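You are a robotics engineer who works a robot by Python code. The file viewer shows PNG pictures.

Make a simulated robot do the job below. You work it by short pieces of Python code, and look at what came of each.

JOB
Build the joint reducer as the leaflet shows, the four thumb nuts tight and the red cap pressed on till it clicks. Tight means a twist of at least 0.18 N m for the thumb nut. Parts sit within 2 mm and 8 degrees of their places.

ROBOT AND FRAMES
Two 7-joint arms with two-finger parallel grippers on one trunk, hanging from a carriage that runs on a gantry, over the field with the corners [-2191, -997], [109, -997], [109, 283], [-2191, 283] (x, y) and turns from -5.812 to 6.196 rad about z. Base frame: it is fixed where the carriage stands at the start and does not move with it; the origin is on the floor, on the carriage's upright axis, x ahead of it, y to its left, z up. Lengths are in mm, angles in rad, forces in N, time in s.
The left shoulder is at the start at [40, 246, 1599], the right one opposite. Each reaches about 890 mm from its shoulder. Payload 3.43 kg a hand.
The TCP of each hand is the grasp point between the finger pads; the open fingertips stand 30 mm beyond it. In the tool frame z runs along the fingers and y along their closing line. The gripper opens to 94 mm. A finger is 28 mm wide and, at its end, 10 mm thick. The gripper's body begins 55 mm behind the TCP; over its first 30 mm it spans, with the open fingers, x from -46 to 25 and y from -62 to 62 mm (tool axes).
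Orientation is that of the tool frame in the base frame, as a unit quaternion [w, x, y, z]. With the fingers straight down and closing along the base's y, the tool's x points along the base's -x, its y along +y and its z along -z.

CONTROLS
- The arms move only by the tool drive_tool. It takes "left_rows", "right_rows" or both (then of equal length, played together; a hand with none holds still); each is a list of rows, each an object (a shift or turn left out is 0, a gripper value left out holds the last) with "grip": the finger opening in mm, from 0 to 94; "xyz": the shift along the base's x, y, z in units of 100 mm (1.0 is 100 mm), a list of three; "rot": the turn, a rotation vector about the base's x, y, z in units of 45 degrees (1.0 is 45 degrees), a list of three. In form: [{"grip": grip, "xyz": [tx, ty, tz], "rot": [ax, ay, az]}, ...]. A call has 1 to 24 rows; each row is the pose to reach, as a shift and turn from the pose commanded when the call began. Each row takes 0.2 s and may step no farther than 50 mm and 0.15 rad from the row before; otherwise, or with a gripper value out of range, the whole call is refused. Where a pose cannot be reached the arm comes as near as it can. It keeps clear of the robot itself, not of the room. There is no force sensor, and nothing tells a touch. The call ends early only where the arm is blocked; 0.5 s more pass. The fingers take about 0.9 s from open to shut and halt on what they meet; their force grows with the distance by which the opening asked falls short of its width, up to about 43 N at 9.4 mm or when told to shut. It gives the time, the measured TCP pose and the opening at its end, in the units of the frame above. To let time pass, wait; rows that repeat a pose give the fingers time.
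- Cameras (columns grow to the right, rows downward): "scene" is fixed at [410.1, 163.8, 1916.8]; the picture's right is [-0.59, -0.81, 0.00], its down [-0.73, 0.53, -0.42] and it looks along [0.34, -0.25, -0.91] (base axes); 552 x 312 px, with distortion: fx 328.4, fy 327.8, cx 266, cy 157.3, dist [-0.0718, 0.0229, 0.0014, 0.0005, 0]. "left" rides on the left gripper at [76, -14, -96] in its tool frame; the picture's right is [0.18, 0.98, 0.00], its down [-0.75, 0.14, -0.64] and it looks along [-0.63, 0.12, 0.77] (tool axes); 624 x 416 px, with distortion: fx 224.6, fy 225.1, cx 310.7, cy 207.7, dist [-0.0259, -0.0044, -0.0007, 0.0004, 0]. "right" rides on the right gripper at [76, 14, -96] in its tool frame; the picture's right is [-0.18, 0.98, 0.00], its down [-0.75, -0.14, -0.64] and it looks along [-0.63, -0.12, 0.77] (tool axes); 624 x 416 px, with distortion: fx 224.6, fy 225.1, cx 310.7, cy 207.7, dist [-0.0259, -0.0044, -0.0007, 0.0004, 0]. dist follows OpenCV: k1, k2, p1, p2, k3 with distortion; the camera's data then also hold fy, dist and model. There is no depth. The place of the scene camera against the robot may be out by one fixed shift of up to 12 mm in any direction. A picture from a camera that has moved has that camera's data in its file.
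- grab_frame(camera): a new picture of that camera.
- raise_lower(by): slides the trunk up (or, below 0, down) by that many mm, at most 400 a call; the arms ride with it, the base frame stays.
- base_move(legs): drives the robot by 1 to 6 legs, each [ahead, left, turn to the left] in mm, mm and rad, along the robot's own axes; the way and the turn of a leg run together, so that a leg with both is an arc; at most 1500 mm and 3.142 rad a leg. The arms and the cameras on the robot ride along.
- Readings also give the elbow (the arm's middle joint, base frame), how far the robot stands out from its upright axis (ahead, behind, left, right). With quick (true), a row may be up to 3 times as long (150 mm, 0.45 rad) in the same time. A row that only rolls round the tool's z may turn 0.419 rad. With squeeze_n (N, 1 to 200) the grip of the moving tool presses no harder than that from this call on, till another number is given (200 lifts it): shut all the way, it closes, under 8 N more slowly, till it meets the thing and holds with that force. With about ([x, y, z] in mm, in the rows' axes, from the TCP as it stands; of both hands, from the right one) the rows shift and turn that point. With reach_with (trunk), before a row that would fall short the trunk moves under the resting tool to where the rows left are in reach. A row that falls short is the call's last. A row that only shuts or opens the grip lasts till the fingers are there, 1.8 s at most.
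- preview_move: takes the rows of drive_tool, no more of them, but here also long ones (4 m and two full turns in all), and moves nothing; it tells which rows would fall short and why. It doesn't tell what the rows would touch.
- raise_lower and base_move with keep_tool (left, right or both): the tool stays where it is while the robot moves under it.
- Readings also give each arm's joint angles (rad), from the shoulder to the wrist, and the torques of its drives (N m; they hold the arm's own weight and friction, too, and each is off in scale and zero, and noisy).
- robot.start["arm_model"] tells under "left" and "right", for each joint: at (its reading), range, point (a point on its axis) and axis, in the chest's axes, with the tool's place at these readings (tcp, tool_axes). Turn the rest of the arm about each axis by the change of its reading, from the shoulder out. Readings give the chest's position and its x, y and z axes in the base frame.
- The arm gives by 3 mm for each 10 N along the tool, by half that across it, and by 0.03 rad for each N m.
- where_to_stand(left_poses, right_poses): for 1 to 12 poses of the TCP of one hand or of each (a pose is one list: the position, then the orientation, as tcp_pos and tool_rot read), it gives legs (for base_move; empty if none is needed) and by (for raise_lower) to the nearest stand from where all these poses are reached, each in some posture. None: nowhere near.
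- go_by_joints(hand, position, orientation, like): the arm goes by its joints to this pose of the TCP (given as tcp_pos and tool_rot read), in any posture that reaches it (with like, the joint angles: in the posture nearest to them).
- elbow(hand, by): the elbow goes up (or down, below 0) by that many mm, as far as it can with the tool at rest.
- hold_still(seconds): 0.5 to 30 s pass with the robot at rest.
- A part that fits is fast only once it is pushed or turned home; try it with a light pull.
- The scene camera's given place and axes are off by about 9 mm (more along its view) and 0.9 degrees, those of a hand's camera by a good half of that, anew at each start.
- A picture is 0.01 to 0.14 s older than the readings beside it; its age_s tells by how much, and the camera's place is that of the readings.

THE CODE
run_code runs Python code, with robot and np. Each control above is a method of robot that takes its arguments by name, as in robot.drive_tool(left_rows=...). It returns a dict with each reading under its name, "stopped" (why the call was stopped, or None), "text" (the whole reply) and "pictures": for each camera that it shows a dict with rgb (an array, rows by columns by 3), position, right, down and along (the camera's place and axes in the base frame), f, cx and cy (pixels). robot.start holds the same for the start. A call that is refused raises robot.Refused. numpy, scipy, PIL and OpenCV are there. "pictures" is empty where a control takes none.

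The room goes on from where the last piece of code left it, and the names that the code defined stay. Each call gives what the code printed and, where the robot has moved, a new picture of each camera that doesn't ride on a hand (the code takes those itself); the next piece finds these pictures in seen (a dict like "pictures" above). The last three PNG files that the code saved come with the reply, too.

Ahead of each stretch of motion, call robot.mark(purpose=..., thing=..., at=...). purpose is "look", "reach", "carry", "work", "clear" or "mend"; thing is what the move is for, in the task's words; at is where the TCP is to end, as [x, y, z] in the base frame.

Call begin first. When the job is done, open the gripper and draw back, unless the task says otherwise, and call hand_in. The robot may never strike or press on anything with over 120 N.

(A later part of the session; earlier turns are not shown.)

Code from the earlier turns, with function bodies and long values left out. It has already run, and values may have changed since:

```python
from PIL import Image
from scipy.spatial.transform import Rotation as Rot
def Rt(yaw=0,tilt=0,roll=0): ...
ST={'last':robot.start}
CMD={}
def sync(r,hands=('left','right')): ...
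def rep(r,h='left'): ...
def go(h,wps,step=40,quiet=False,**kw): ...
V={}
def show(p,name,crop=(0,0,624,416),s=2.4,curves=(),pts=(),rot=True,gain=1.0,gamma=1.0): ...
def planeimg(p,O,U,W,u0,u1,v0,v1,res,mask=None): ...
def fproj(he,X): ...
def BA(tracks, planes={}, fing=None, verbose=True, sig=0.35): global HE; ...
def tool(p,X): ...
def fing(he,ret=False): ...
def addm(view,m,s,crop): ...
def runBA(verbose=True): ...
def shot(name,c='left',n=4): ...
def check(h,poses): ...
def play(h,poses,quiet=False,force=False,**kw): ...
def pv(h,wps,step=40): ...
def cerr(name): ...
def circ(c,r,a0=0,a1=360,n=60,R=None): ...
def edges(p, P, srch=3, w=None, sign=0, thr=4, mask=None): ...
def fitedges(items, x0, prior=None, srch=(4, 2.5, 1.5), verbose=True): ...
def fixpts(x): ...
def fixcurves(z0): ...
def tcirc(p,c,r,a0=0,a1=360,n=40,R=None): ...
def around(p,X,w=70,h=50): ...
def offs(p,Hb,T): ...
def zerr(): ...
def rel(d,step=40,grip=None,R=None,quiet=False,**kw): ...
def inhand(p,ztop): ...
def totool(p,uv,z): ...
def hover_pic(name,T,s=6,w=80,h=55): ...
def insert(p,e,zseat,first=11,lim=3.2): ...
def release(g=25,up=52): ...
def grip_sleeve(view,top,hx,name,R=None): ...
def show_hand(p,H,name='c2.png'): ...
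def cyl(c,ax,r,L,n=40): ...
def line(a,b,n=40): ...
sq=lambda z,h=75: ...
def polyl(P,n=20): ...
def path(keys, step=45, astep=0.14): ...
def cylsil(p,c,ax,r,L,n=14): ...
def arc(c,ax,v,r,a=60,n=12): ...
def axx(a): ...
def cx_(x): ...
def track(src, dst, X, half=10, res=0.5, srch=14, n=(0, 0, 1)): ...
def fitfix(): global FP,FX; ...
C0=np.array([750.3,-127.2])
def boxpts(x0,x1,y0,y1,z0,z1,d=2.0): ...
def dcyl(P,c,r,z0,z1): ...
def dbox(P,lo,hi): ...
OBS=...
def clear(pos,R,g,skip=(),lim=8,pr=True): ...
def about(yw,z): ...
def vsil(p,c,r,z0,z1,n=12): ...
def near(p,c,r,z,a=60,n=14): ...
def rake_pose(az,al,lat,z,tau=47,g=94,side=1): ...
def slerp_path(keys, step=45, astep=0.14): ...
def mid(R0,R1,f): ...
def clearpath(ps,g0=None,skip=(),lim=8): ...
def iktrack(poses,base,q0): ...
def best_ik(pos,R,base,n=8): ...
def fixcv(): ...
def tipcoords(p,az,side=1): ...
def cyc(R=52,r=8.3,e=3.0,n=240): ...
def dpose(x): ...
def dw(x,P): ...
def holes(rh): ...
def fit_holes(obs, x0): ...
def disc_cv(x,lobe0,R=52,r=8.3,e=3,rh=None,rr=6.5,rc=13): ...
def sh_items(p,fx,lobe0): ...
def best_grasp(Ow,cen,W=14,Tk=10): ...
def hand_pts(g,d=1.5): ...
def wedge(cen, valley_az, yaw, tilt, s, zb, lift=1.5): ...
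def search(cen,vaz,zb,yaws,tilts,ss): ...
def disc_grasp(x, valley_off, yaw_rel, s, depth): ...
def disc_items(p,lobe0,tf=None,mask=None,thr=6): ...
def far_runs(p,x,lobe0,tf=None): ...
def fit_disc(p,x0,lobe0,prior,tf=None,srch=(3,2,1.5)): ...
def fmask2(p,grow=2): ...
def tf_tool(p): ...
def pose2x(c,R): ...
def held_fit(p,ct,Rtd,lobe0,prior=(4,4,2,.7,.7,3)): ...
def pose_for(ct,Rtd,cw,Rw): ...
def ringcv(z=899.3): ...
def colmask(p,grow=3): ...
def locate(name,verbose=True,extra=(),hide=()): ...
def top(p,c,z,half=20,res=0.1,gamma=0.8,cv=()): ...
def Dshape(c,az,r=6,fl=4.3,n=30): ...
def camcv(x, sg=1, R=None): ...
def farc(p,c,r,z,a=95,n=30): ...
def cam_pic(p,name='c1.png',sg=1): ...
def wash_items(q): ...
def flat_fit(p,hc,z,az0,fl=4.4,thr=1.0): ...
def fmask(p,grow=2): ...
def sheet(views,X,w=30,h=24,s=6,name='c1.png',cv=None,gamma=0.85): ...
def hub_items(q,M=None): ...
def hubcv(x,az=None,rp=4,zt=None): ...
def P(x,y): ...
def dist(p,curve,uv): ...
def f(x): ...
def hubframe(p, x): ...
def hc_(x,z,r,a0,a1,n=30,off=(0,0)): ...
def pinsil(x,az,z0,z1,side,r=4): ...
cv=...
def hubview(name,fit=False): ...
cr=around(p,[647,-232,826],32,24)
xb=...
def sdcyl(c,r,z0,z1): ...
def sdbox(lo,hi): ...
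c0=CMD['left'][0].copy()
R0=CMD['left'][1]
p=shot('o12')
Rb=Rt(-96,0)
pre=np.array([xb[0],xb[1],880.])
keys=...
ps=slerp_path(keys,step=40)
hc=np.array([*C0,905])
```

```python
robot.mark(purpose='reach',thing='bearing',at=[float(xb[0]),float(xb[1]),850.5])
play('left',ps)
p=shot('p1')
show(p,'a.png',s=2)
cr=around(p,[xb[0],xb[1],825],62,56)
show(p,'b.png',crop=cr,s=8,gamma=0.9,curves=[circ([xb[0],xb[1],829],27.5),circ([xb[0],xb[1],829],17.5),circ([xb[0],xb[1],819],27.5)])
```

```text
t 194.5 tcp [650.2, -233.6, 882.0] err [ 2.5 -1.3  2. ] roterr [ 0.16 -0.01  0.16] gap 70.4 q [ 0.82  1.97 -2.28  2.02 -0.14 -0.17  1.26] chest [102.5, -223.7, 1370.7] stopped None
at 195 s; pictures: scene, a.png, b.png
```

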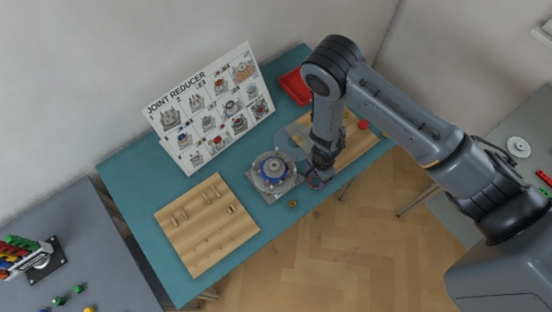

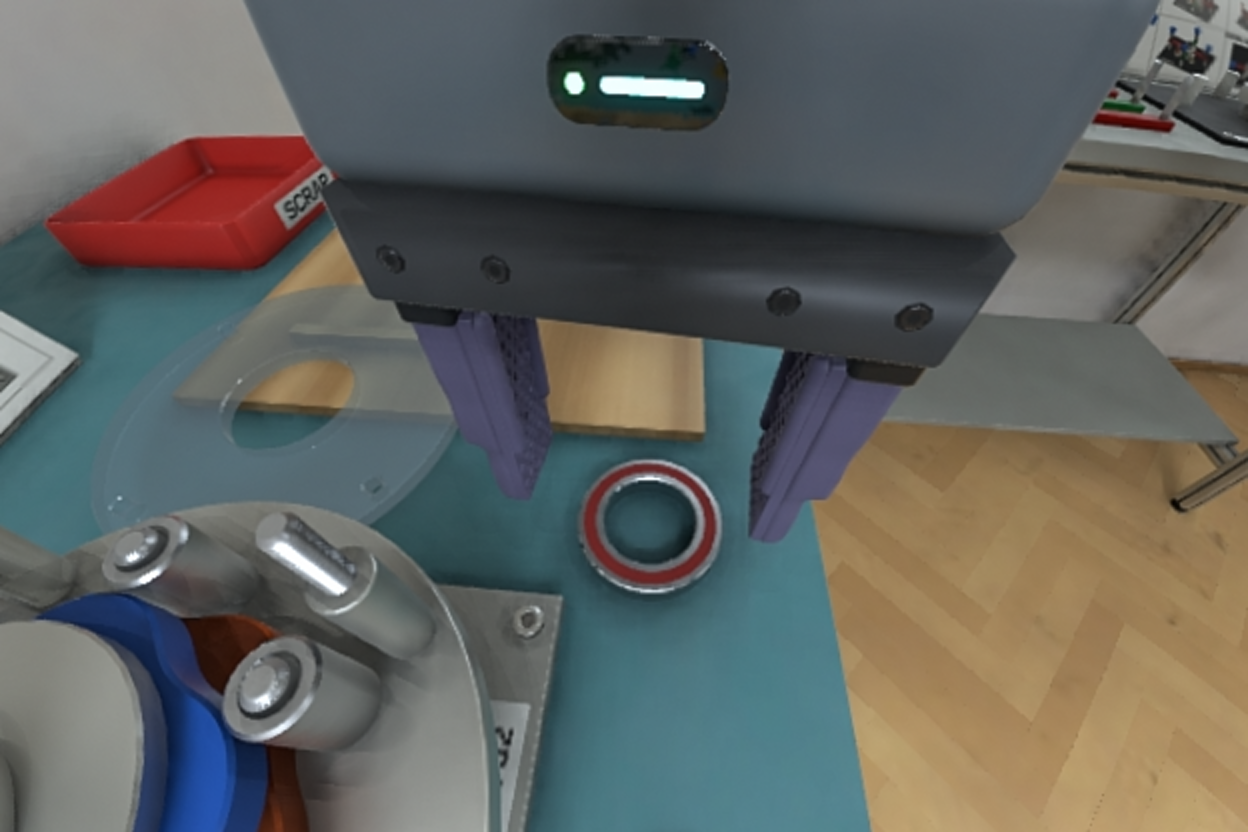

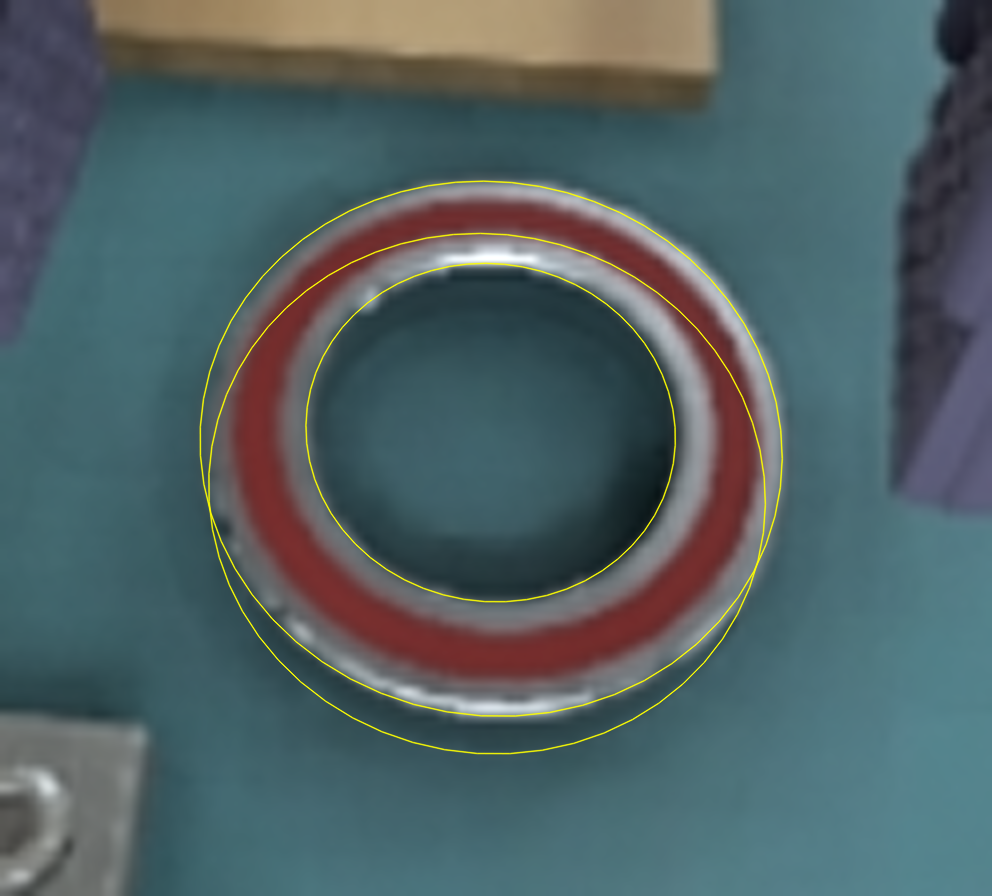

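```python
p=V['p1']
RW=[1,-1,0]
xb2=fitedges([(p,lambda x:circ([x[0],x[1],828.7],x[2],n=40),dict(thr=8,w=RW,sign=-1)),(p,lambda x:circ([x[0],x[1],828.7],x[3],n=40),dict(thr=8,w=RW,sign=1))],[xb[0],xb[1],25,20],srch=(2,1.5))
e=cerr('p1'); print(e)
tg=np.array([xb2[0],xb2[1],850.6])-Rb@np.array([0,0.35,0])-np.array([1.5,-1.0,1.3])
go('left',[(tg+[0,0,8],Rb,70,24),(tg,Rb,70,8)])
p=shot('p2')
cr=around(p,[xb[0],xb[1],825],72,62)
show(p,'b.png',crop=cr,s=7,gamma=0.9,curves=[circ([xb2[0],xb2[1],828.7],xb2[2]),circ([xb2[0],xb2[1],828.7],xb2[3])])
x_=fitedges([(p,lambda x:circ([x[0],x[1],x[2]],xb2[2],n=40),dict(thr=8,w=RW,sign=-1)),(p,lambda x:circ([x[0],x[1],x[2]],xb2[3],n=40),dict(thr=8,w=RW,sign=1))],[xb2[0],xb2[1],828.7],srch=(3,2,1.5))
print(p['Rt'].T@(x_-p['tt']))
```

```text
fit [ 647.16 -232.97   25.07   20.64] n [40, 40] med 0.09
[ 2.73987136 -0.68608598  2.74870913]
t 195.4 tcp [646.5, -231.2, 851.4] err [1.2 0.7 2.1] roterr [ 0.16 -0.01  0.16] gap 70.3 q [ 0.74  1.83 -2.32  1.95 -0.01 -0.19  1.33] chest [103.4, -223.9, 1367.8] stopped None
fit [ 646.11 -233.    828.68] n [40, 40] med 0.1
[-2.45164684  0.18879499 21.77212832]
at 195 s; pictures: scene, b.png
```

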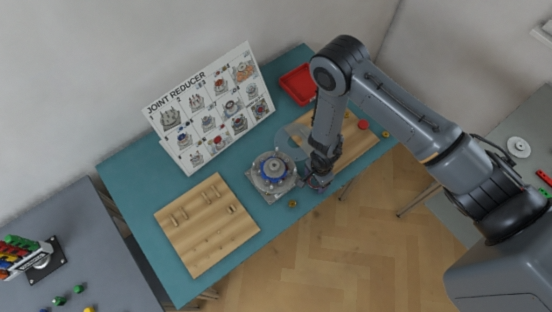

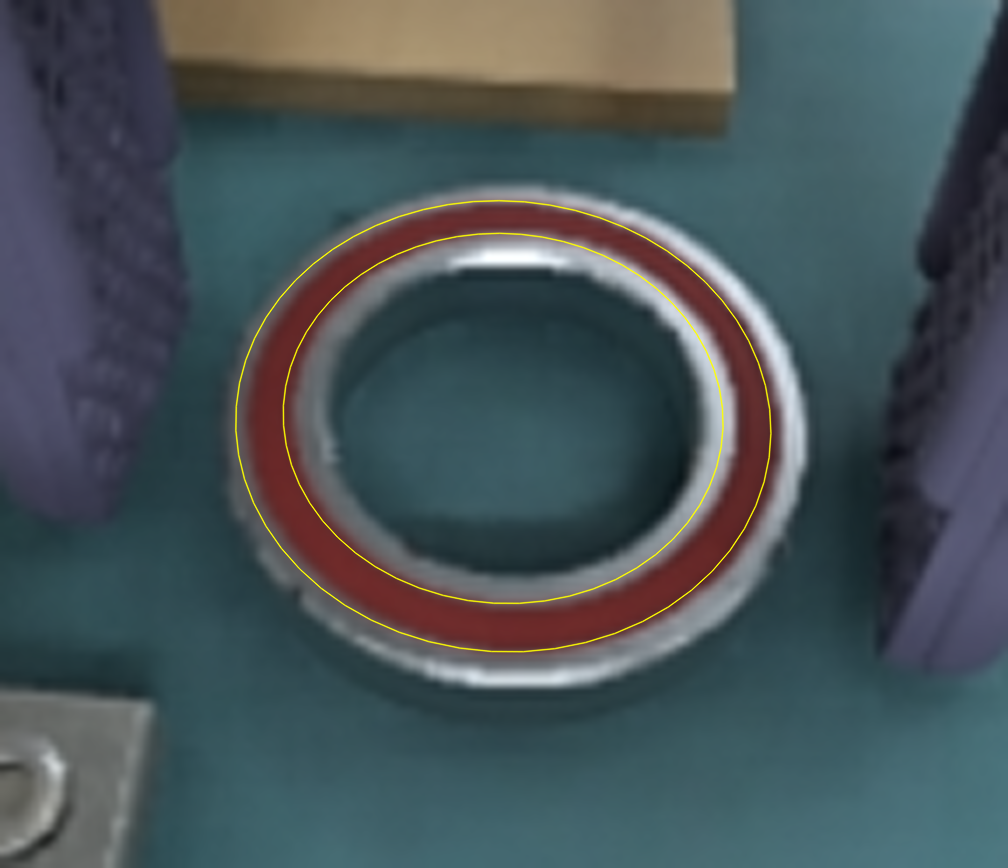

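```python
c0=CMD['left'][0]+Rb@np.array([-2,0,0])
go('left',[(c0,None,64),(c0,None,0)])
p=shot('p3')
def fit_bearing(p,c0t,tilt_prior=1.0):
    # returns centre (tool frame) and normal (tool frame)
    def ring(x,r):
        R=Rot.from_rotvec(np.radians([x[3],x[4],0])).as_matrix(); a=np.linspace(0,2*np.pi,48)
        return tool(p,x[:3]+np.c_[r*np.cos(a),r*np.sin(a),0*a]@R.T)
    M=fmask(p,1)
    x=fitedges([(p,lambda x:ring(x,25.07),dict(thr=8,w=RW,sign=-1,mask=M)),(p,lambda x:ring(x,20.64),dict(thr=8,w=RW,sign=1,mask=M))],np.r_[c0t,0,0],prior=[5,5,5,tilt_prior,tilt_prior],srch=(3,2,1.5))
    return x,[ring(x,25.07),ring(x,20.64)]
xB,cv=fit_bearing(p,[-0.5,0.3,21.8])
show(p,'b.png',crop=cr,s=7,gamma=0.9,curves=cv)
```

```text
clock: 196.3
left_tcp_pos: [646.4, -232.9, 851.2]
left_tool_rot: [-0.001, 0.742, 0.67, -0.002]
left_finger_gap: 53.4
left_joint angles: [0.737, 1.831, -2.314, 1.951, -0.01, -0.185, 1.33]
left_joint torques: [-5.8, 11.05, -0.94, 0.62, -0.26, 0.09, -0.04]
left_elbow: [684.5, -221.7, 1401.6]
right_tcp_pos: [-137.1, -679.6, 884.3]
right_tool_rot: [0.0, 0.719, 0.695, 0.0]
right_finger_gap: 94.1
right_joint angles: [0.093, 0.005, -0.066, 1.677, 0.056, -1.77, 0.01]
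right_joint torques: [12.73, 0.28, -0.98, 9.02, -0.01, -0.07, 0.07]
right_elbow: [-144.0, -319.6, 1033.1]
left joints allow a turn about the tool's z of: [4.363, -1.745]
trunk travel left (down, up): [-521.0, 260.0]
robot x, y, heading: [104.8, -223.0, -1.601]
stands out: [508.0, 114.0, 645.0, 304.0]
chest position: [103.6, -224.1, 1367.8]
chest axes: [[-0.0327, -0.9995, 0.0001], [0.9995, -0.0327, 0.0003], [-0.0003, 0.0001, 1.0]]
stopped in row 2 (left hand): the arm was blocked; the commanded pose is now the measured one
t 196.3 tcp [646.4, -232.9, 851.2] err [1.3 1.  1.9] roterr [-0.07  0.25  0.16] gap 53.4 q [ 0.74  1.83 -2.31  1.95 -0.01 -0.18  1.33] chest [103.6, -224.1, 1367.8] stopped stopped in row 2 (left hand): the arm was blocked; the commanded pose is now the measured one
Traceback (most recent call last):
  File "code124", line 2, in <module>
    go('left',[(c0,None,64),(c0,None,0)])
    ~~^^^^^^^^^^^^^^^^^^^^^^^^^^^^^^^^^^^
  File "code7", line 44, in go
    def go(h,wps,step=40,quiet=False,**kw): return play(h,mkrows(h,wps,step),quiet,**kw)
                                                   ~~~~^^^^^^^^^^^^^^^^^^^^^^^^^^^^^^^^^
  File "code20", line 18, in play
    print(r['text']); rep(r,h); sync(r,[h]); raise RuntimeError('stopped')
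                                             ^^^^^^^^^^^^^^^^^^^^^^^^^^^^^
RuntimeError: stopped
at 196 s; pictures: scene
```

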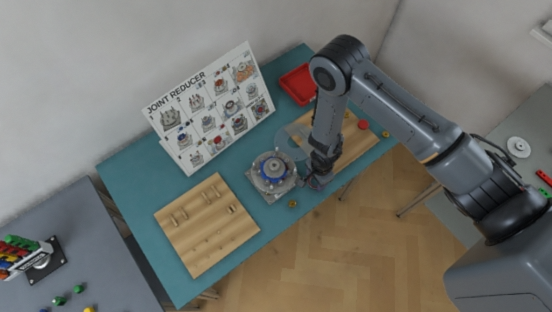

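```python
p=shot('p3')
def fit_bearing(p,c0t,tilt_prior=1.0):
    def ring(x,r):
        R=Rot.from_rotvec(np.radians([x[3],x[4],0])).as_matrix(); a=np.linspace(0,2*np.pi,48)
        return tool(p,x[:3]+np.c_[r*np.cos(a),r*np.sin(a),0*a]@R.T)
    M=fmask(p,1)
    x=fitedges([(p,lambda x:ring(x,25.07),dict(thr=8,w=RW,sign=-1,mask=M)),(p,lambda x:ring(x,20.64),dict(thr=8,w=RW,sign=1,mask=M))],np.r_[c0t,0,0],prior=[5,5,5,tilt_prior,tilt_prior],srch=(3,2,1.5))
    return x,[ring(x,25.07),ring(x,20.64)]
xB,cv=fit_bearing(p,[-0.5,0.3,21.8])
show(p,'b.png',crop=cr,s=7,gamma=0.9,curves=cv)
show(p,'a.png',s=2)
print(CMD['left'], p['gap'])
```

```text
fit [-0.78  0.28 23.34 -0.18 -0.21] n [48, 48] med 0.09
[array([ 646.4, -232.9,  851.2]), array([[ 0.10171501,  0.99480424, -0.00431029],
       [ 0.99481225, -0.10172101, -0.00119664],
       [-0.00162886, -0.00416621, -0.99998999]])] 53.4
at 196 s; pictures: b.png, a.png
```

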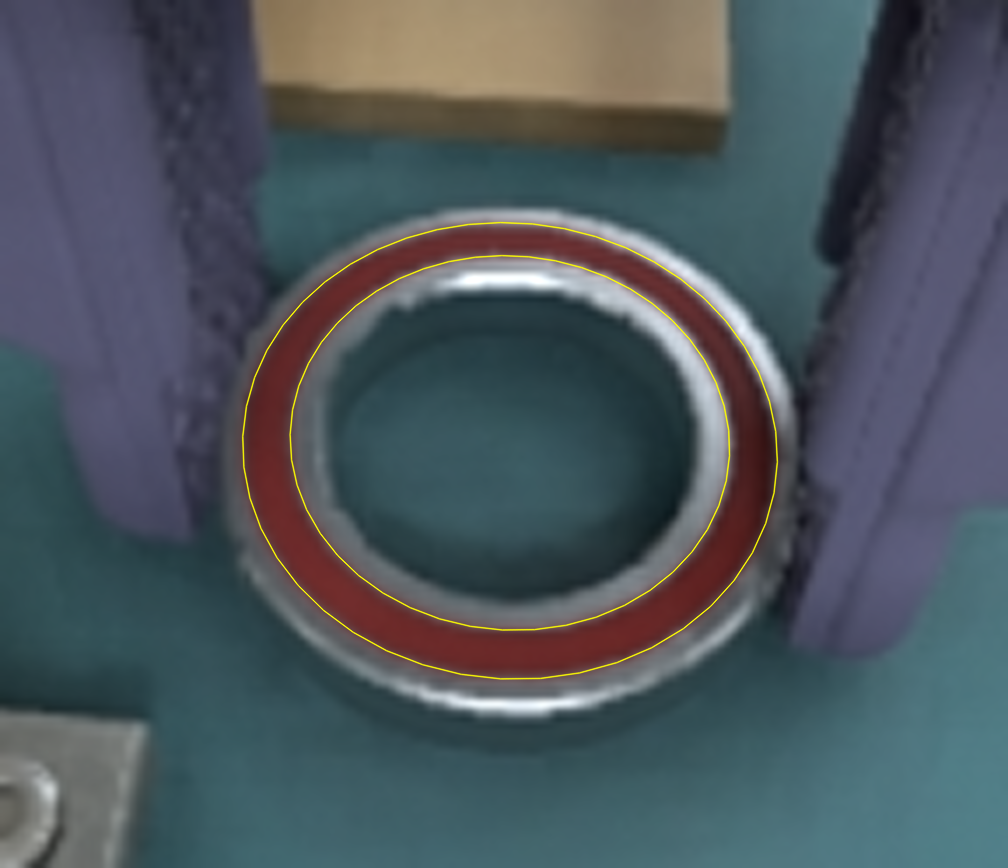

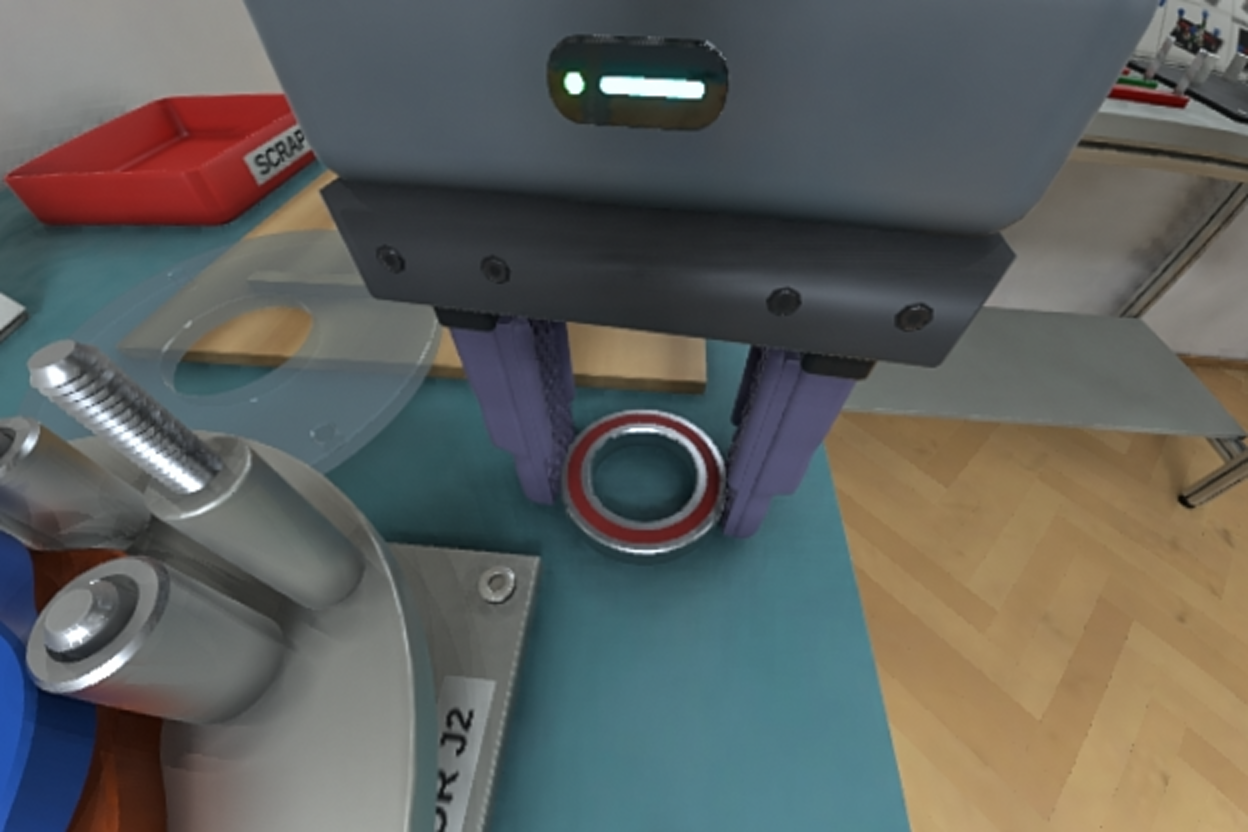

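```python
c0=CMD['left'][0].copy(); R0=CMD['left'][1]
ctB=xB[:3].copy()
hov=np.array([*C0,944.0])-Rb@ctB-np.array([1.2,-0.6,0])
keys=[(c0,R0,0),(c0+[0,0,60],Rb,0),(np.array([660,-222,962.]),Rb,0),(np.array([705,-172,985.]),Rb,0),(hov+[-5,-5,12],Rb,0),(hov,Rb,0)]
ps=slerp_path(keys,step=38)
for q in ps: print(np.round(q[0]),end=' ')
clearpath(ps,54,lim=12,skip=('table',))
robot.mark(purpose='carry',thing='bearing',at=[float(hov[0]),float(hov[1]),938.0])
play('left',ps)
p=shot('p4'); hc=tool(p,ctB); locate('p4',hide=[circ(hc,31),circ(hc-[0,0,10],31)])
xB,cv=fit_bearing(p,ctB)
print('bearing',tool(p,xB[:3]))
show(p,'a.png',s=2)
cr=around(p,tool(p,xB[:3])-[0,0,15],80,85)
show(p,'b.png',crop=cr,s=6,gamma=0.9,curves=cv+[(circ([*C0,928.7],17.3),(0,255,255)),(circ([*C0,928.7],6.8),(0,255,255)),(circ([*C0,905],36),(0,255,255))])
```

```text
[ 646. -233.  888.] [ 648. -232.  925.] [ 658. -224.  959.] [ 680. -201.  978.] [ 703. -174.  985.] [ 728. -147.  983.] [ 749. -126.  967.] 6 [ 749. -126.  967.] 0.0 [(7.8, 'f+', 'boss'), (7.8, 'f-', 'boss')]
t 198.2 tcp [748.4, -123.7, 966.5] err [-0.5  2.1 -0.8] roterr [ 0.15 -0.17  0.09] gap 0.0 q [ 0.64  2.2  -2.29  1.83 -0.03  0.23  1.1 ] chest [103.3, -224.1, 1368.0] stopped None
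locate p4 [-0.26  0.56 -0.79] n [125, 0] med 0.11 true tcp [ 747.98 -122.15  966.03] cmd err [-0.92  3.64 -1.31]
fit [-0.47  1.64 23.16 -0.    0.  ] n [1, 0] med 0.01
bearing [ 749.61938857 -122.73978648  942.87475201]
at 198 s; pictures: scene, a.png, b.png
```

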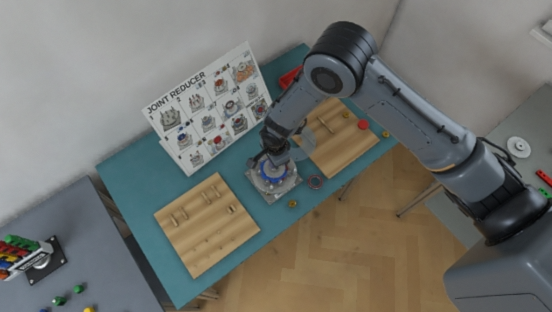

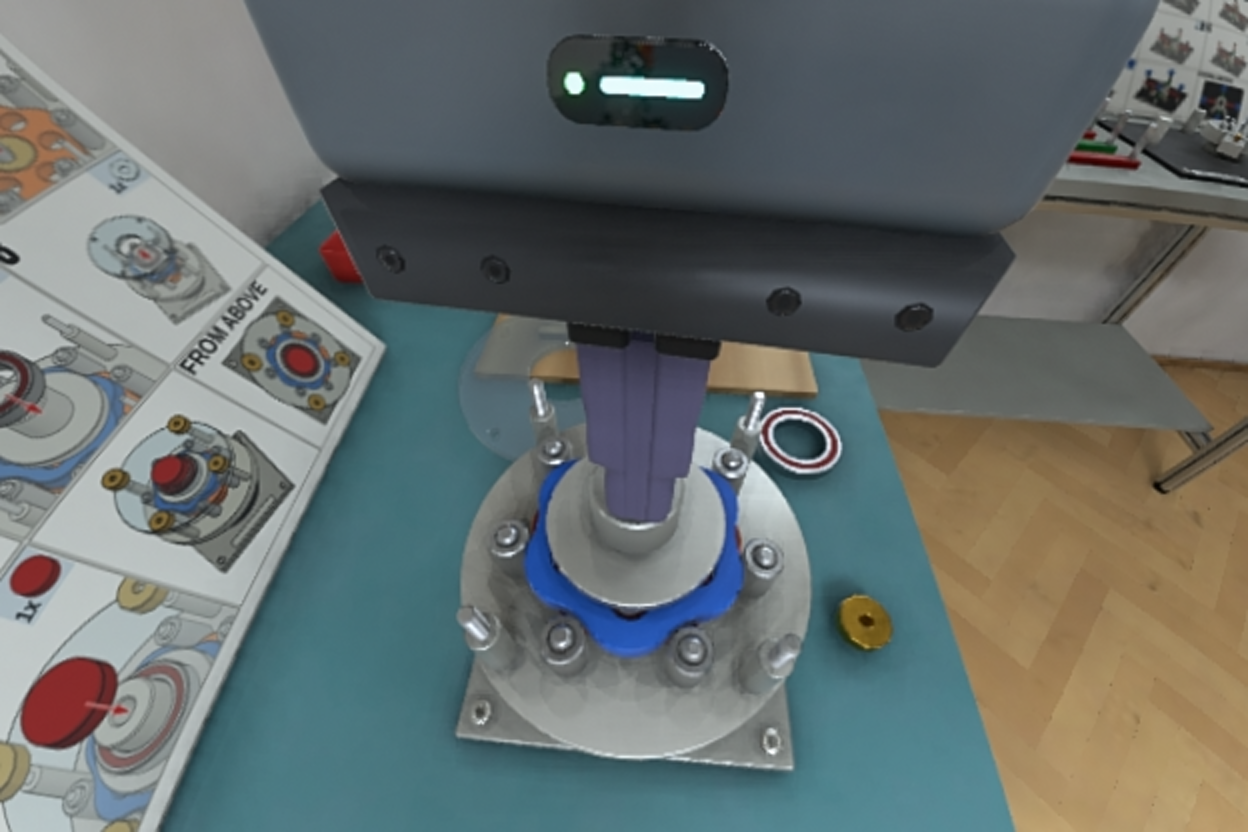

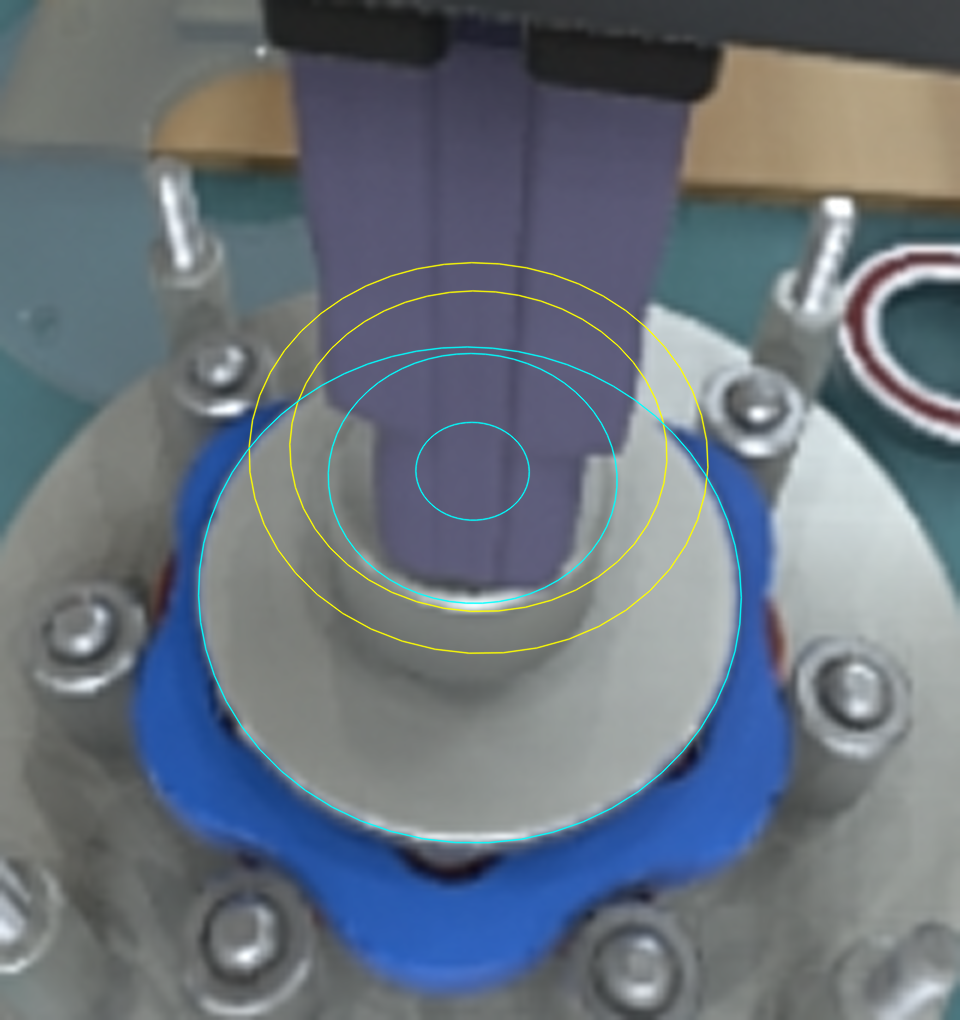

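```python
p=V['p4']
xb3=fitedges([(p,lambda x:circ([x[0],x[1],828.7],25.07,n=40),dict(thr=8,w=RW,sign=-1)),(p,lambda x:circ([x[0],x[1],828.7],20.64,n=40),dict(thr=8,w=RW,sign=1))],[647,-232.5],srch=(3,2,1.5))
cr=around(p,[*xb3,826],32,28)
show(p,'b.png',crop=cr,s=14,gamma=0.9,curves=[circ([*xb3,828.7],25.07),circ([*xb3,828.7],20.64),circ([*xb3,819],27.5)])
p=V['p3']; cr=around(p,[*xb3,825],80,62)
tips=[tool(p,[[-14,s*26.7,29.6],[14,s*26.7,29.6],[14,s*36.7,29.6]]) for s in (1,-1)]
show(p,'a.png',crop=cr,s=7,gamma=0.7,curves=tips)
print(V['p2']['tt'],V['p3']['tt'],V['p2']['tcp'],V['p3']['tcp'])
```

```text
fit [ 646.68 -232.51] n [40, 40] med 0.31
[ 646.1669239  -230.59753563  850.45723502] [ 645.95707827 -232.62090875  851.18604805] [ 646.5 -231.2  851.4] [ 646.4 -232.9  851.2]
at 198 s; pictures: b.png, a.png
```

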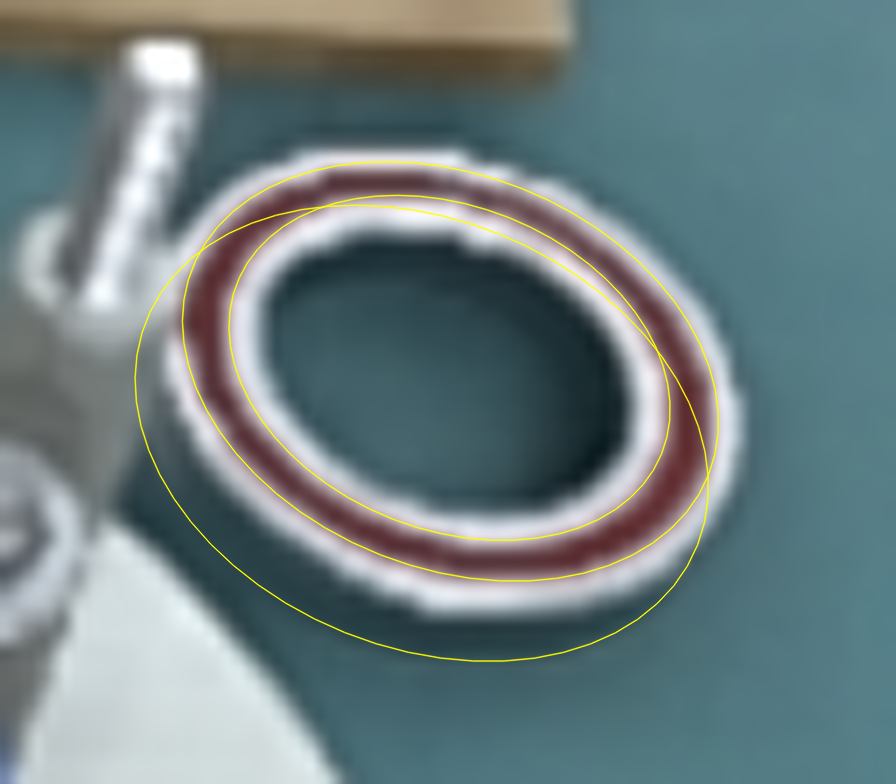

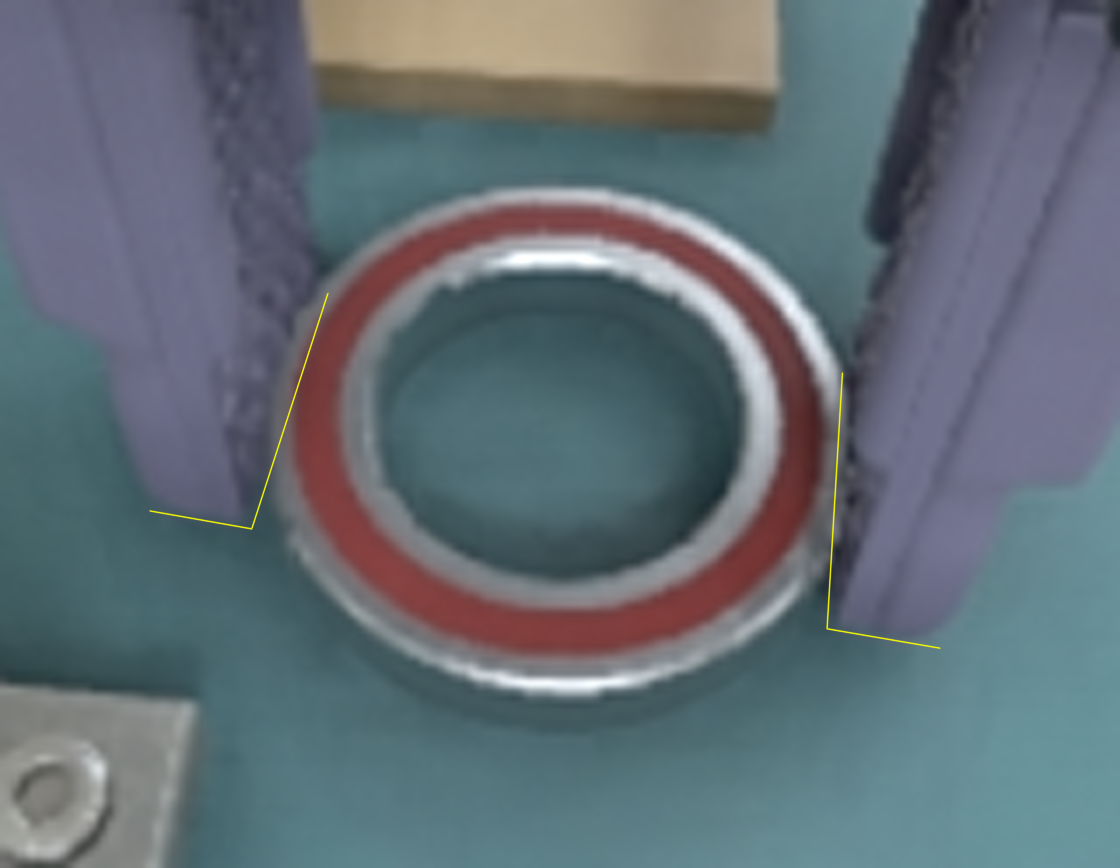

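```python
ims=[]
for nm,c_ in (('p2',tool(V['p2'],[-2.45,0.19,21.77])),('p3',tool(V['p3'],[-0.78,0.28,23.34]))):
    p=V[nm]; cr=around(p,c_,50,48)
    cv=[near(p,c_,27.3,c_[2]-h,25) for h in (0,7,10)]+[farc(p,c_,17.6,c_[2]-h,25) for h in (0,7,10)]
    a=show(p,None,crop=cr,s=7,gamma=0.55,curves=cv); b=show(p,None,crop=cr,s=7,gamma=0.55)
    ims.append(np.hstack([a,b]))
Image.fromarray(np.vstack(ims)).save('a.png')
# joint fit of the top height from located views
its=[]
for nm in ('o6','o7','o12','p4','p1','p2'):
    p=V[nm]; M=fmask(p,1)
    its+=[(p,lambda x:circ(x[:3],x[3],n=40),dict(thr=8,w=RW,sign=-1,mask=M)),(p,lambda x:circ(x[:3],x[4],n=40),dict(thr=8,w=RW,sign=1,mask=M))]
fitedges(its,[646.8,-232.6,828.7,25.07,20.64],srch=(2,1.5))
```

```text
fit [ 646.65 -233.38  828.03   25.34   20.29] n [40, 40, 40, 40, 33, 35, 40, 40, 39, 39, 40, 33] med 0.36
at 198 s; pictures: a.png
```

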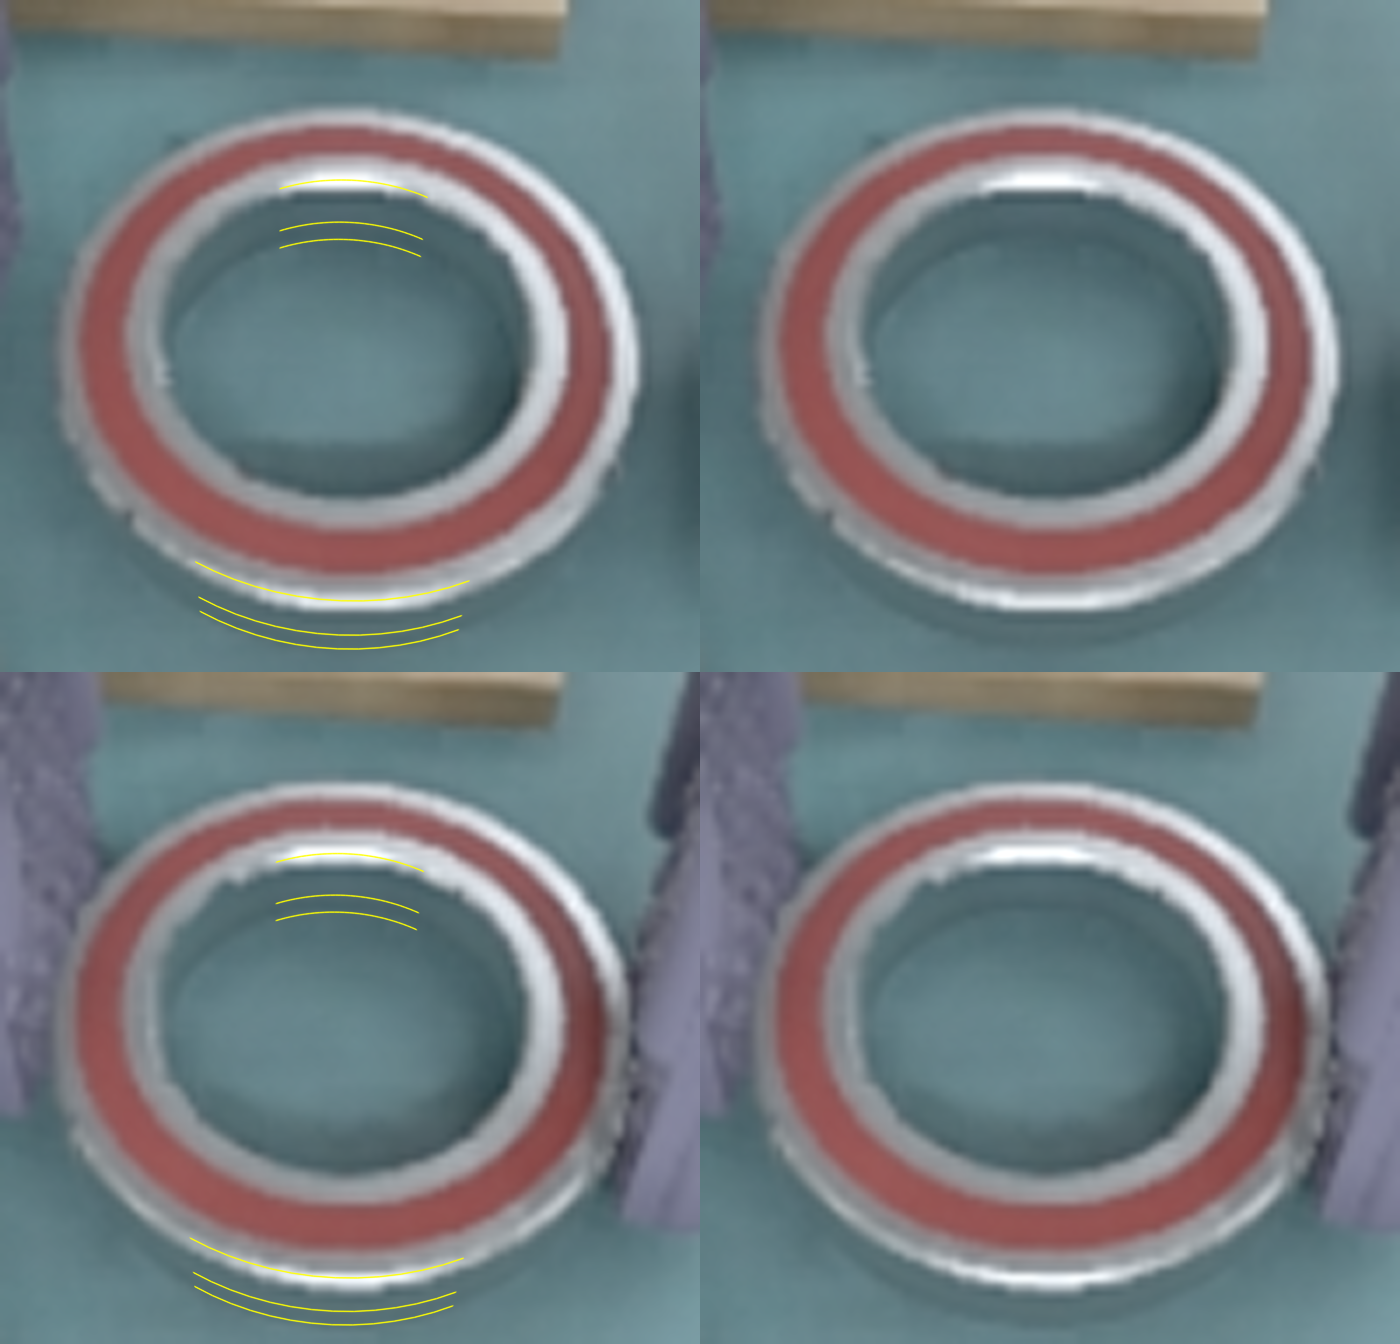

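```python
c0=CMD['left'][0].copy()
tg=np.array([646.7,-232.9,850.2])-Rb@np.array([0,0.35,0])-np.array([1.2,0.7,1.6])
keys=[(c0,Rb,0),(np.array([722,-155,980.]),Rb,40),(np.array([668,-212,968.]),Rb,70),(tg+[0,0,70],Rb,70),(tg+[0,0,10],Rb,70)]
ps=slerp_path(keys,step=38)+[(tg,Rb,70)]
for q in ps: print(np.round(q[0]),q[2],end=' ')
clearpath(ps,0,lim=10,skip=('table',))
robot.mark(purpose='mend',thing='bearing',at=[float(v) for v in tg])
play('left',ps)
p=shot('p5')
xB,cv=fit_bearing(p,[-0.5,0.3,21.8])
cr=around(p,[*xb3,825],80,62)
show(p,'b.png',crop=cr,s=7,gamma=0.9,curves=cv)
```

```text
[ 727. -150.  979.] 34.9 [ 703. -175.  979.] 54.2 [ 680. -200.  973.] 67.2 [ 658. -221.  958.] 70.0 [ 646. -233.  928.] 70.0 [ 645. -234.  893.] 70.0 [ 645. -234.  859.] 70.0 [ 645. -234.  849.] 70 t 200.2 tcp [643.2, -232.6, 850.5] err [-2.   1.   1.9] roterr [ 0.07 -0.25  0.09] gap 70.4 q [ 0.59  1.8  -2.21  1.96  0.04 -0.21  1.36] chest [104.2, -224.6, 1367.0] stopped None
fit [-1.03  2.64 22.08  0.1  -0.53] n [48, 48] med 0.11
at 200 s; pictures: scene, b.png
```

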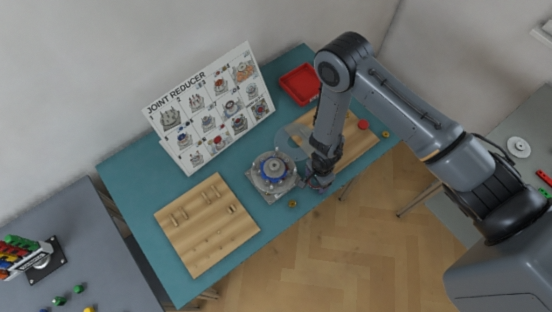

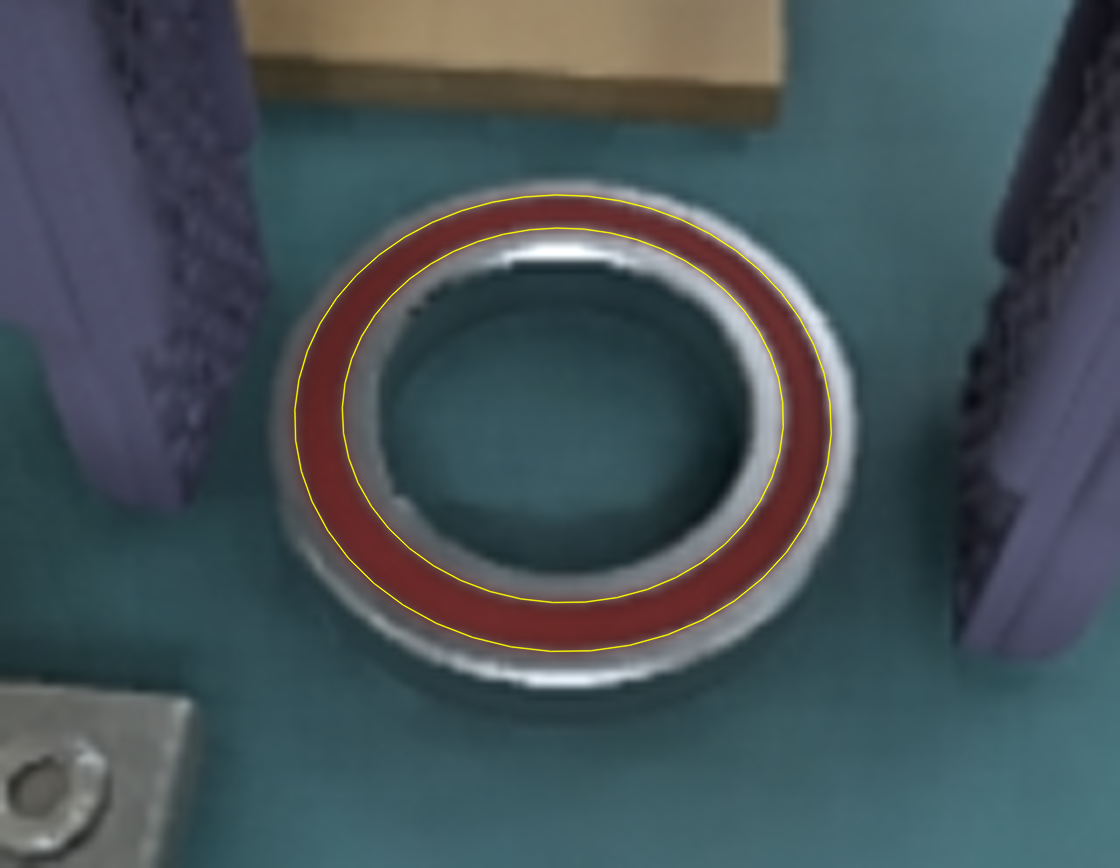

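```python
r=robot.drive_tool(left_rows=[{'grip':0}]); ST['last']=r; rep(r,'left'); print(r['stopped'])
p=shot('p6')
xB,cv=fit_bearing(p,[-0.8,0.3,22.1])
show(p,'b.png',crop=cr,s=7,gamma=0.9,curves=cv)
```

```text
t 201.0 tcp [644.7, -231.9, 850.5] err [-0.5  1.7  1.9] roterr [-0.07  0.25  0.09] gap 65.4 q [ 0.59  1.8  -2.22  1.96  0.04 -0.19  1.36] chest [104.0, -224.4, 1366.9] stopped stopped in row 1 (left hand): the arm was blocked; the commanded pose is now the measured one
stopped in row 1 (left hand): the arm was blocked; the commanded pose is now the measured one
fit [-1.6   1.51 22.06 -0.51 -0.13] n [48, 48] med 0.09
at 201 s; pictures: scene, b.png
```

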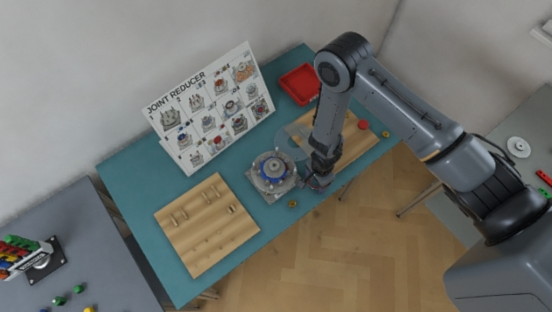

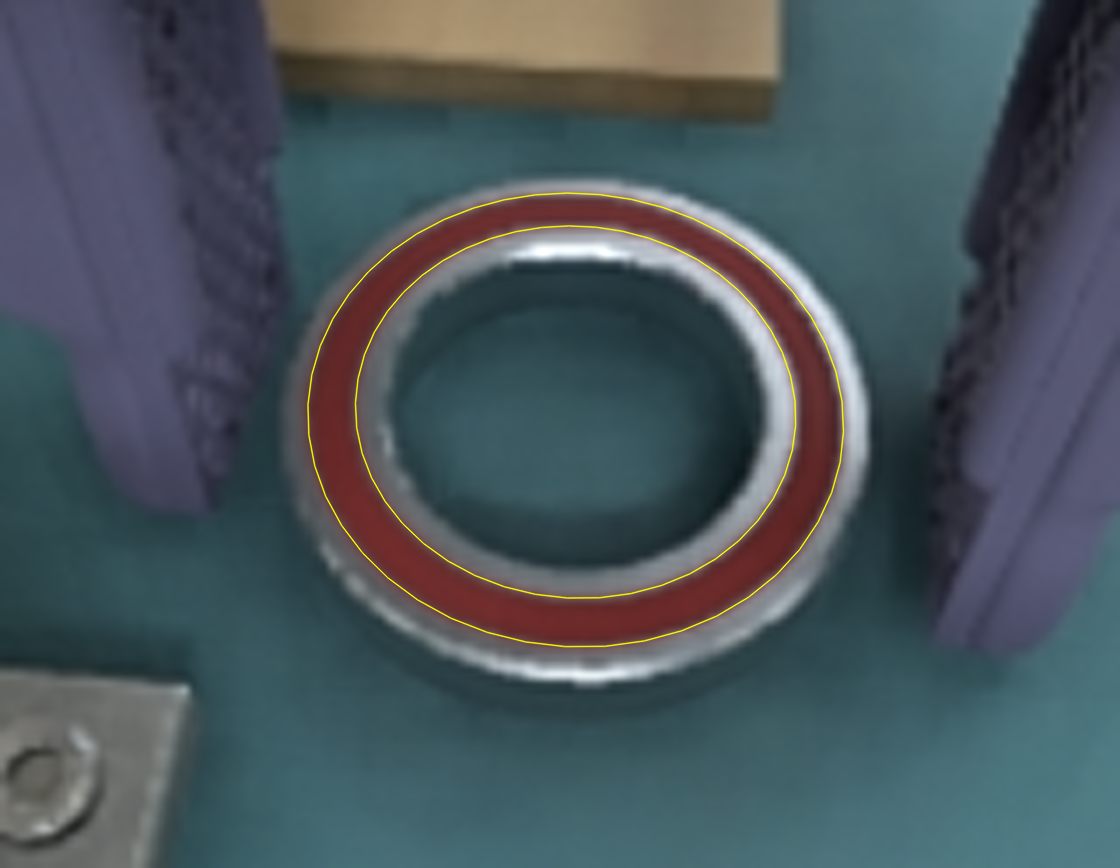

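```python
sync(ST['last'],['left'])
c0=CMD['left'][0]+Rb@np.array([-1,0.8,0])+[0,0,1.5]
go('left',[(c0,Rb,None)])
r=robot.drive_tool(left_rows=[{'grip':0}]); ST['last']=r; rep(r,'left')
p=shot('p7')
xB,cv=fit_bearing(p,[-0.8,0.3,23.3])
show(p,'b.png',crop=cr,s=7,gamma=0.9,curves=cv)
```

```text
t 201.5 tcp [645.3, -233.4, 851.7] err [-0.1 -0.4 -0.3] roterr [-0.07  0.25  0.09] gap 65.4 q [ 0.59  1.8  -2.21  1.96  0.03 -0.19  1.36] chest [104.0, -224.4, 1367.0] stopped None
t 203.0 tcp [645.4, -233.2, 851.7] err [ 0.  -0.2 -0.3] roterr [0.33 0.14 0.16] gap 53.3 q [ 0.59  1.8  -2.2   1.96  0.02 -0.19  1.36] chest [103.9, -224.4, 1367.0] stopped None
fit [ 0.48  0.28 23.13 -0.25 -0.46] n [48, 48] med 0.08
at 203 s; pictures: scene, b.png
```

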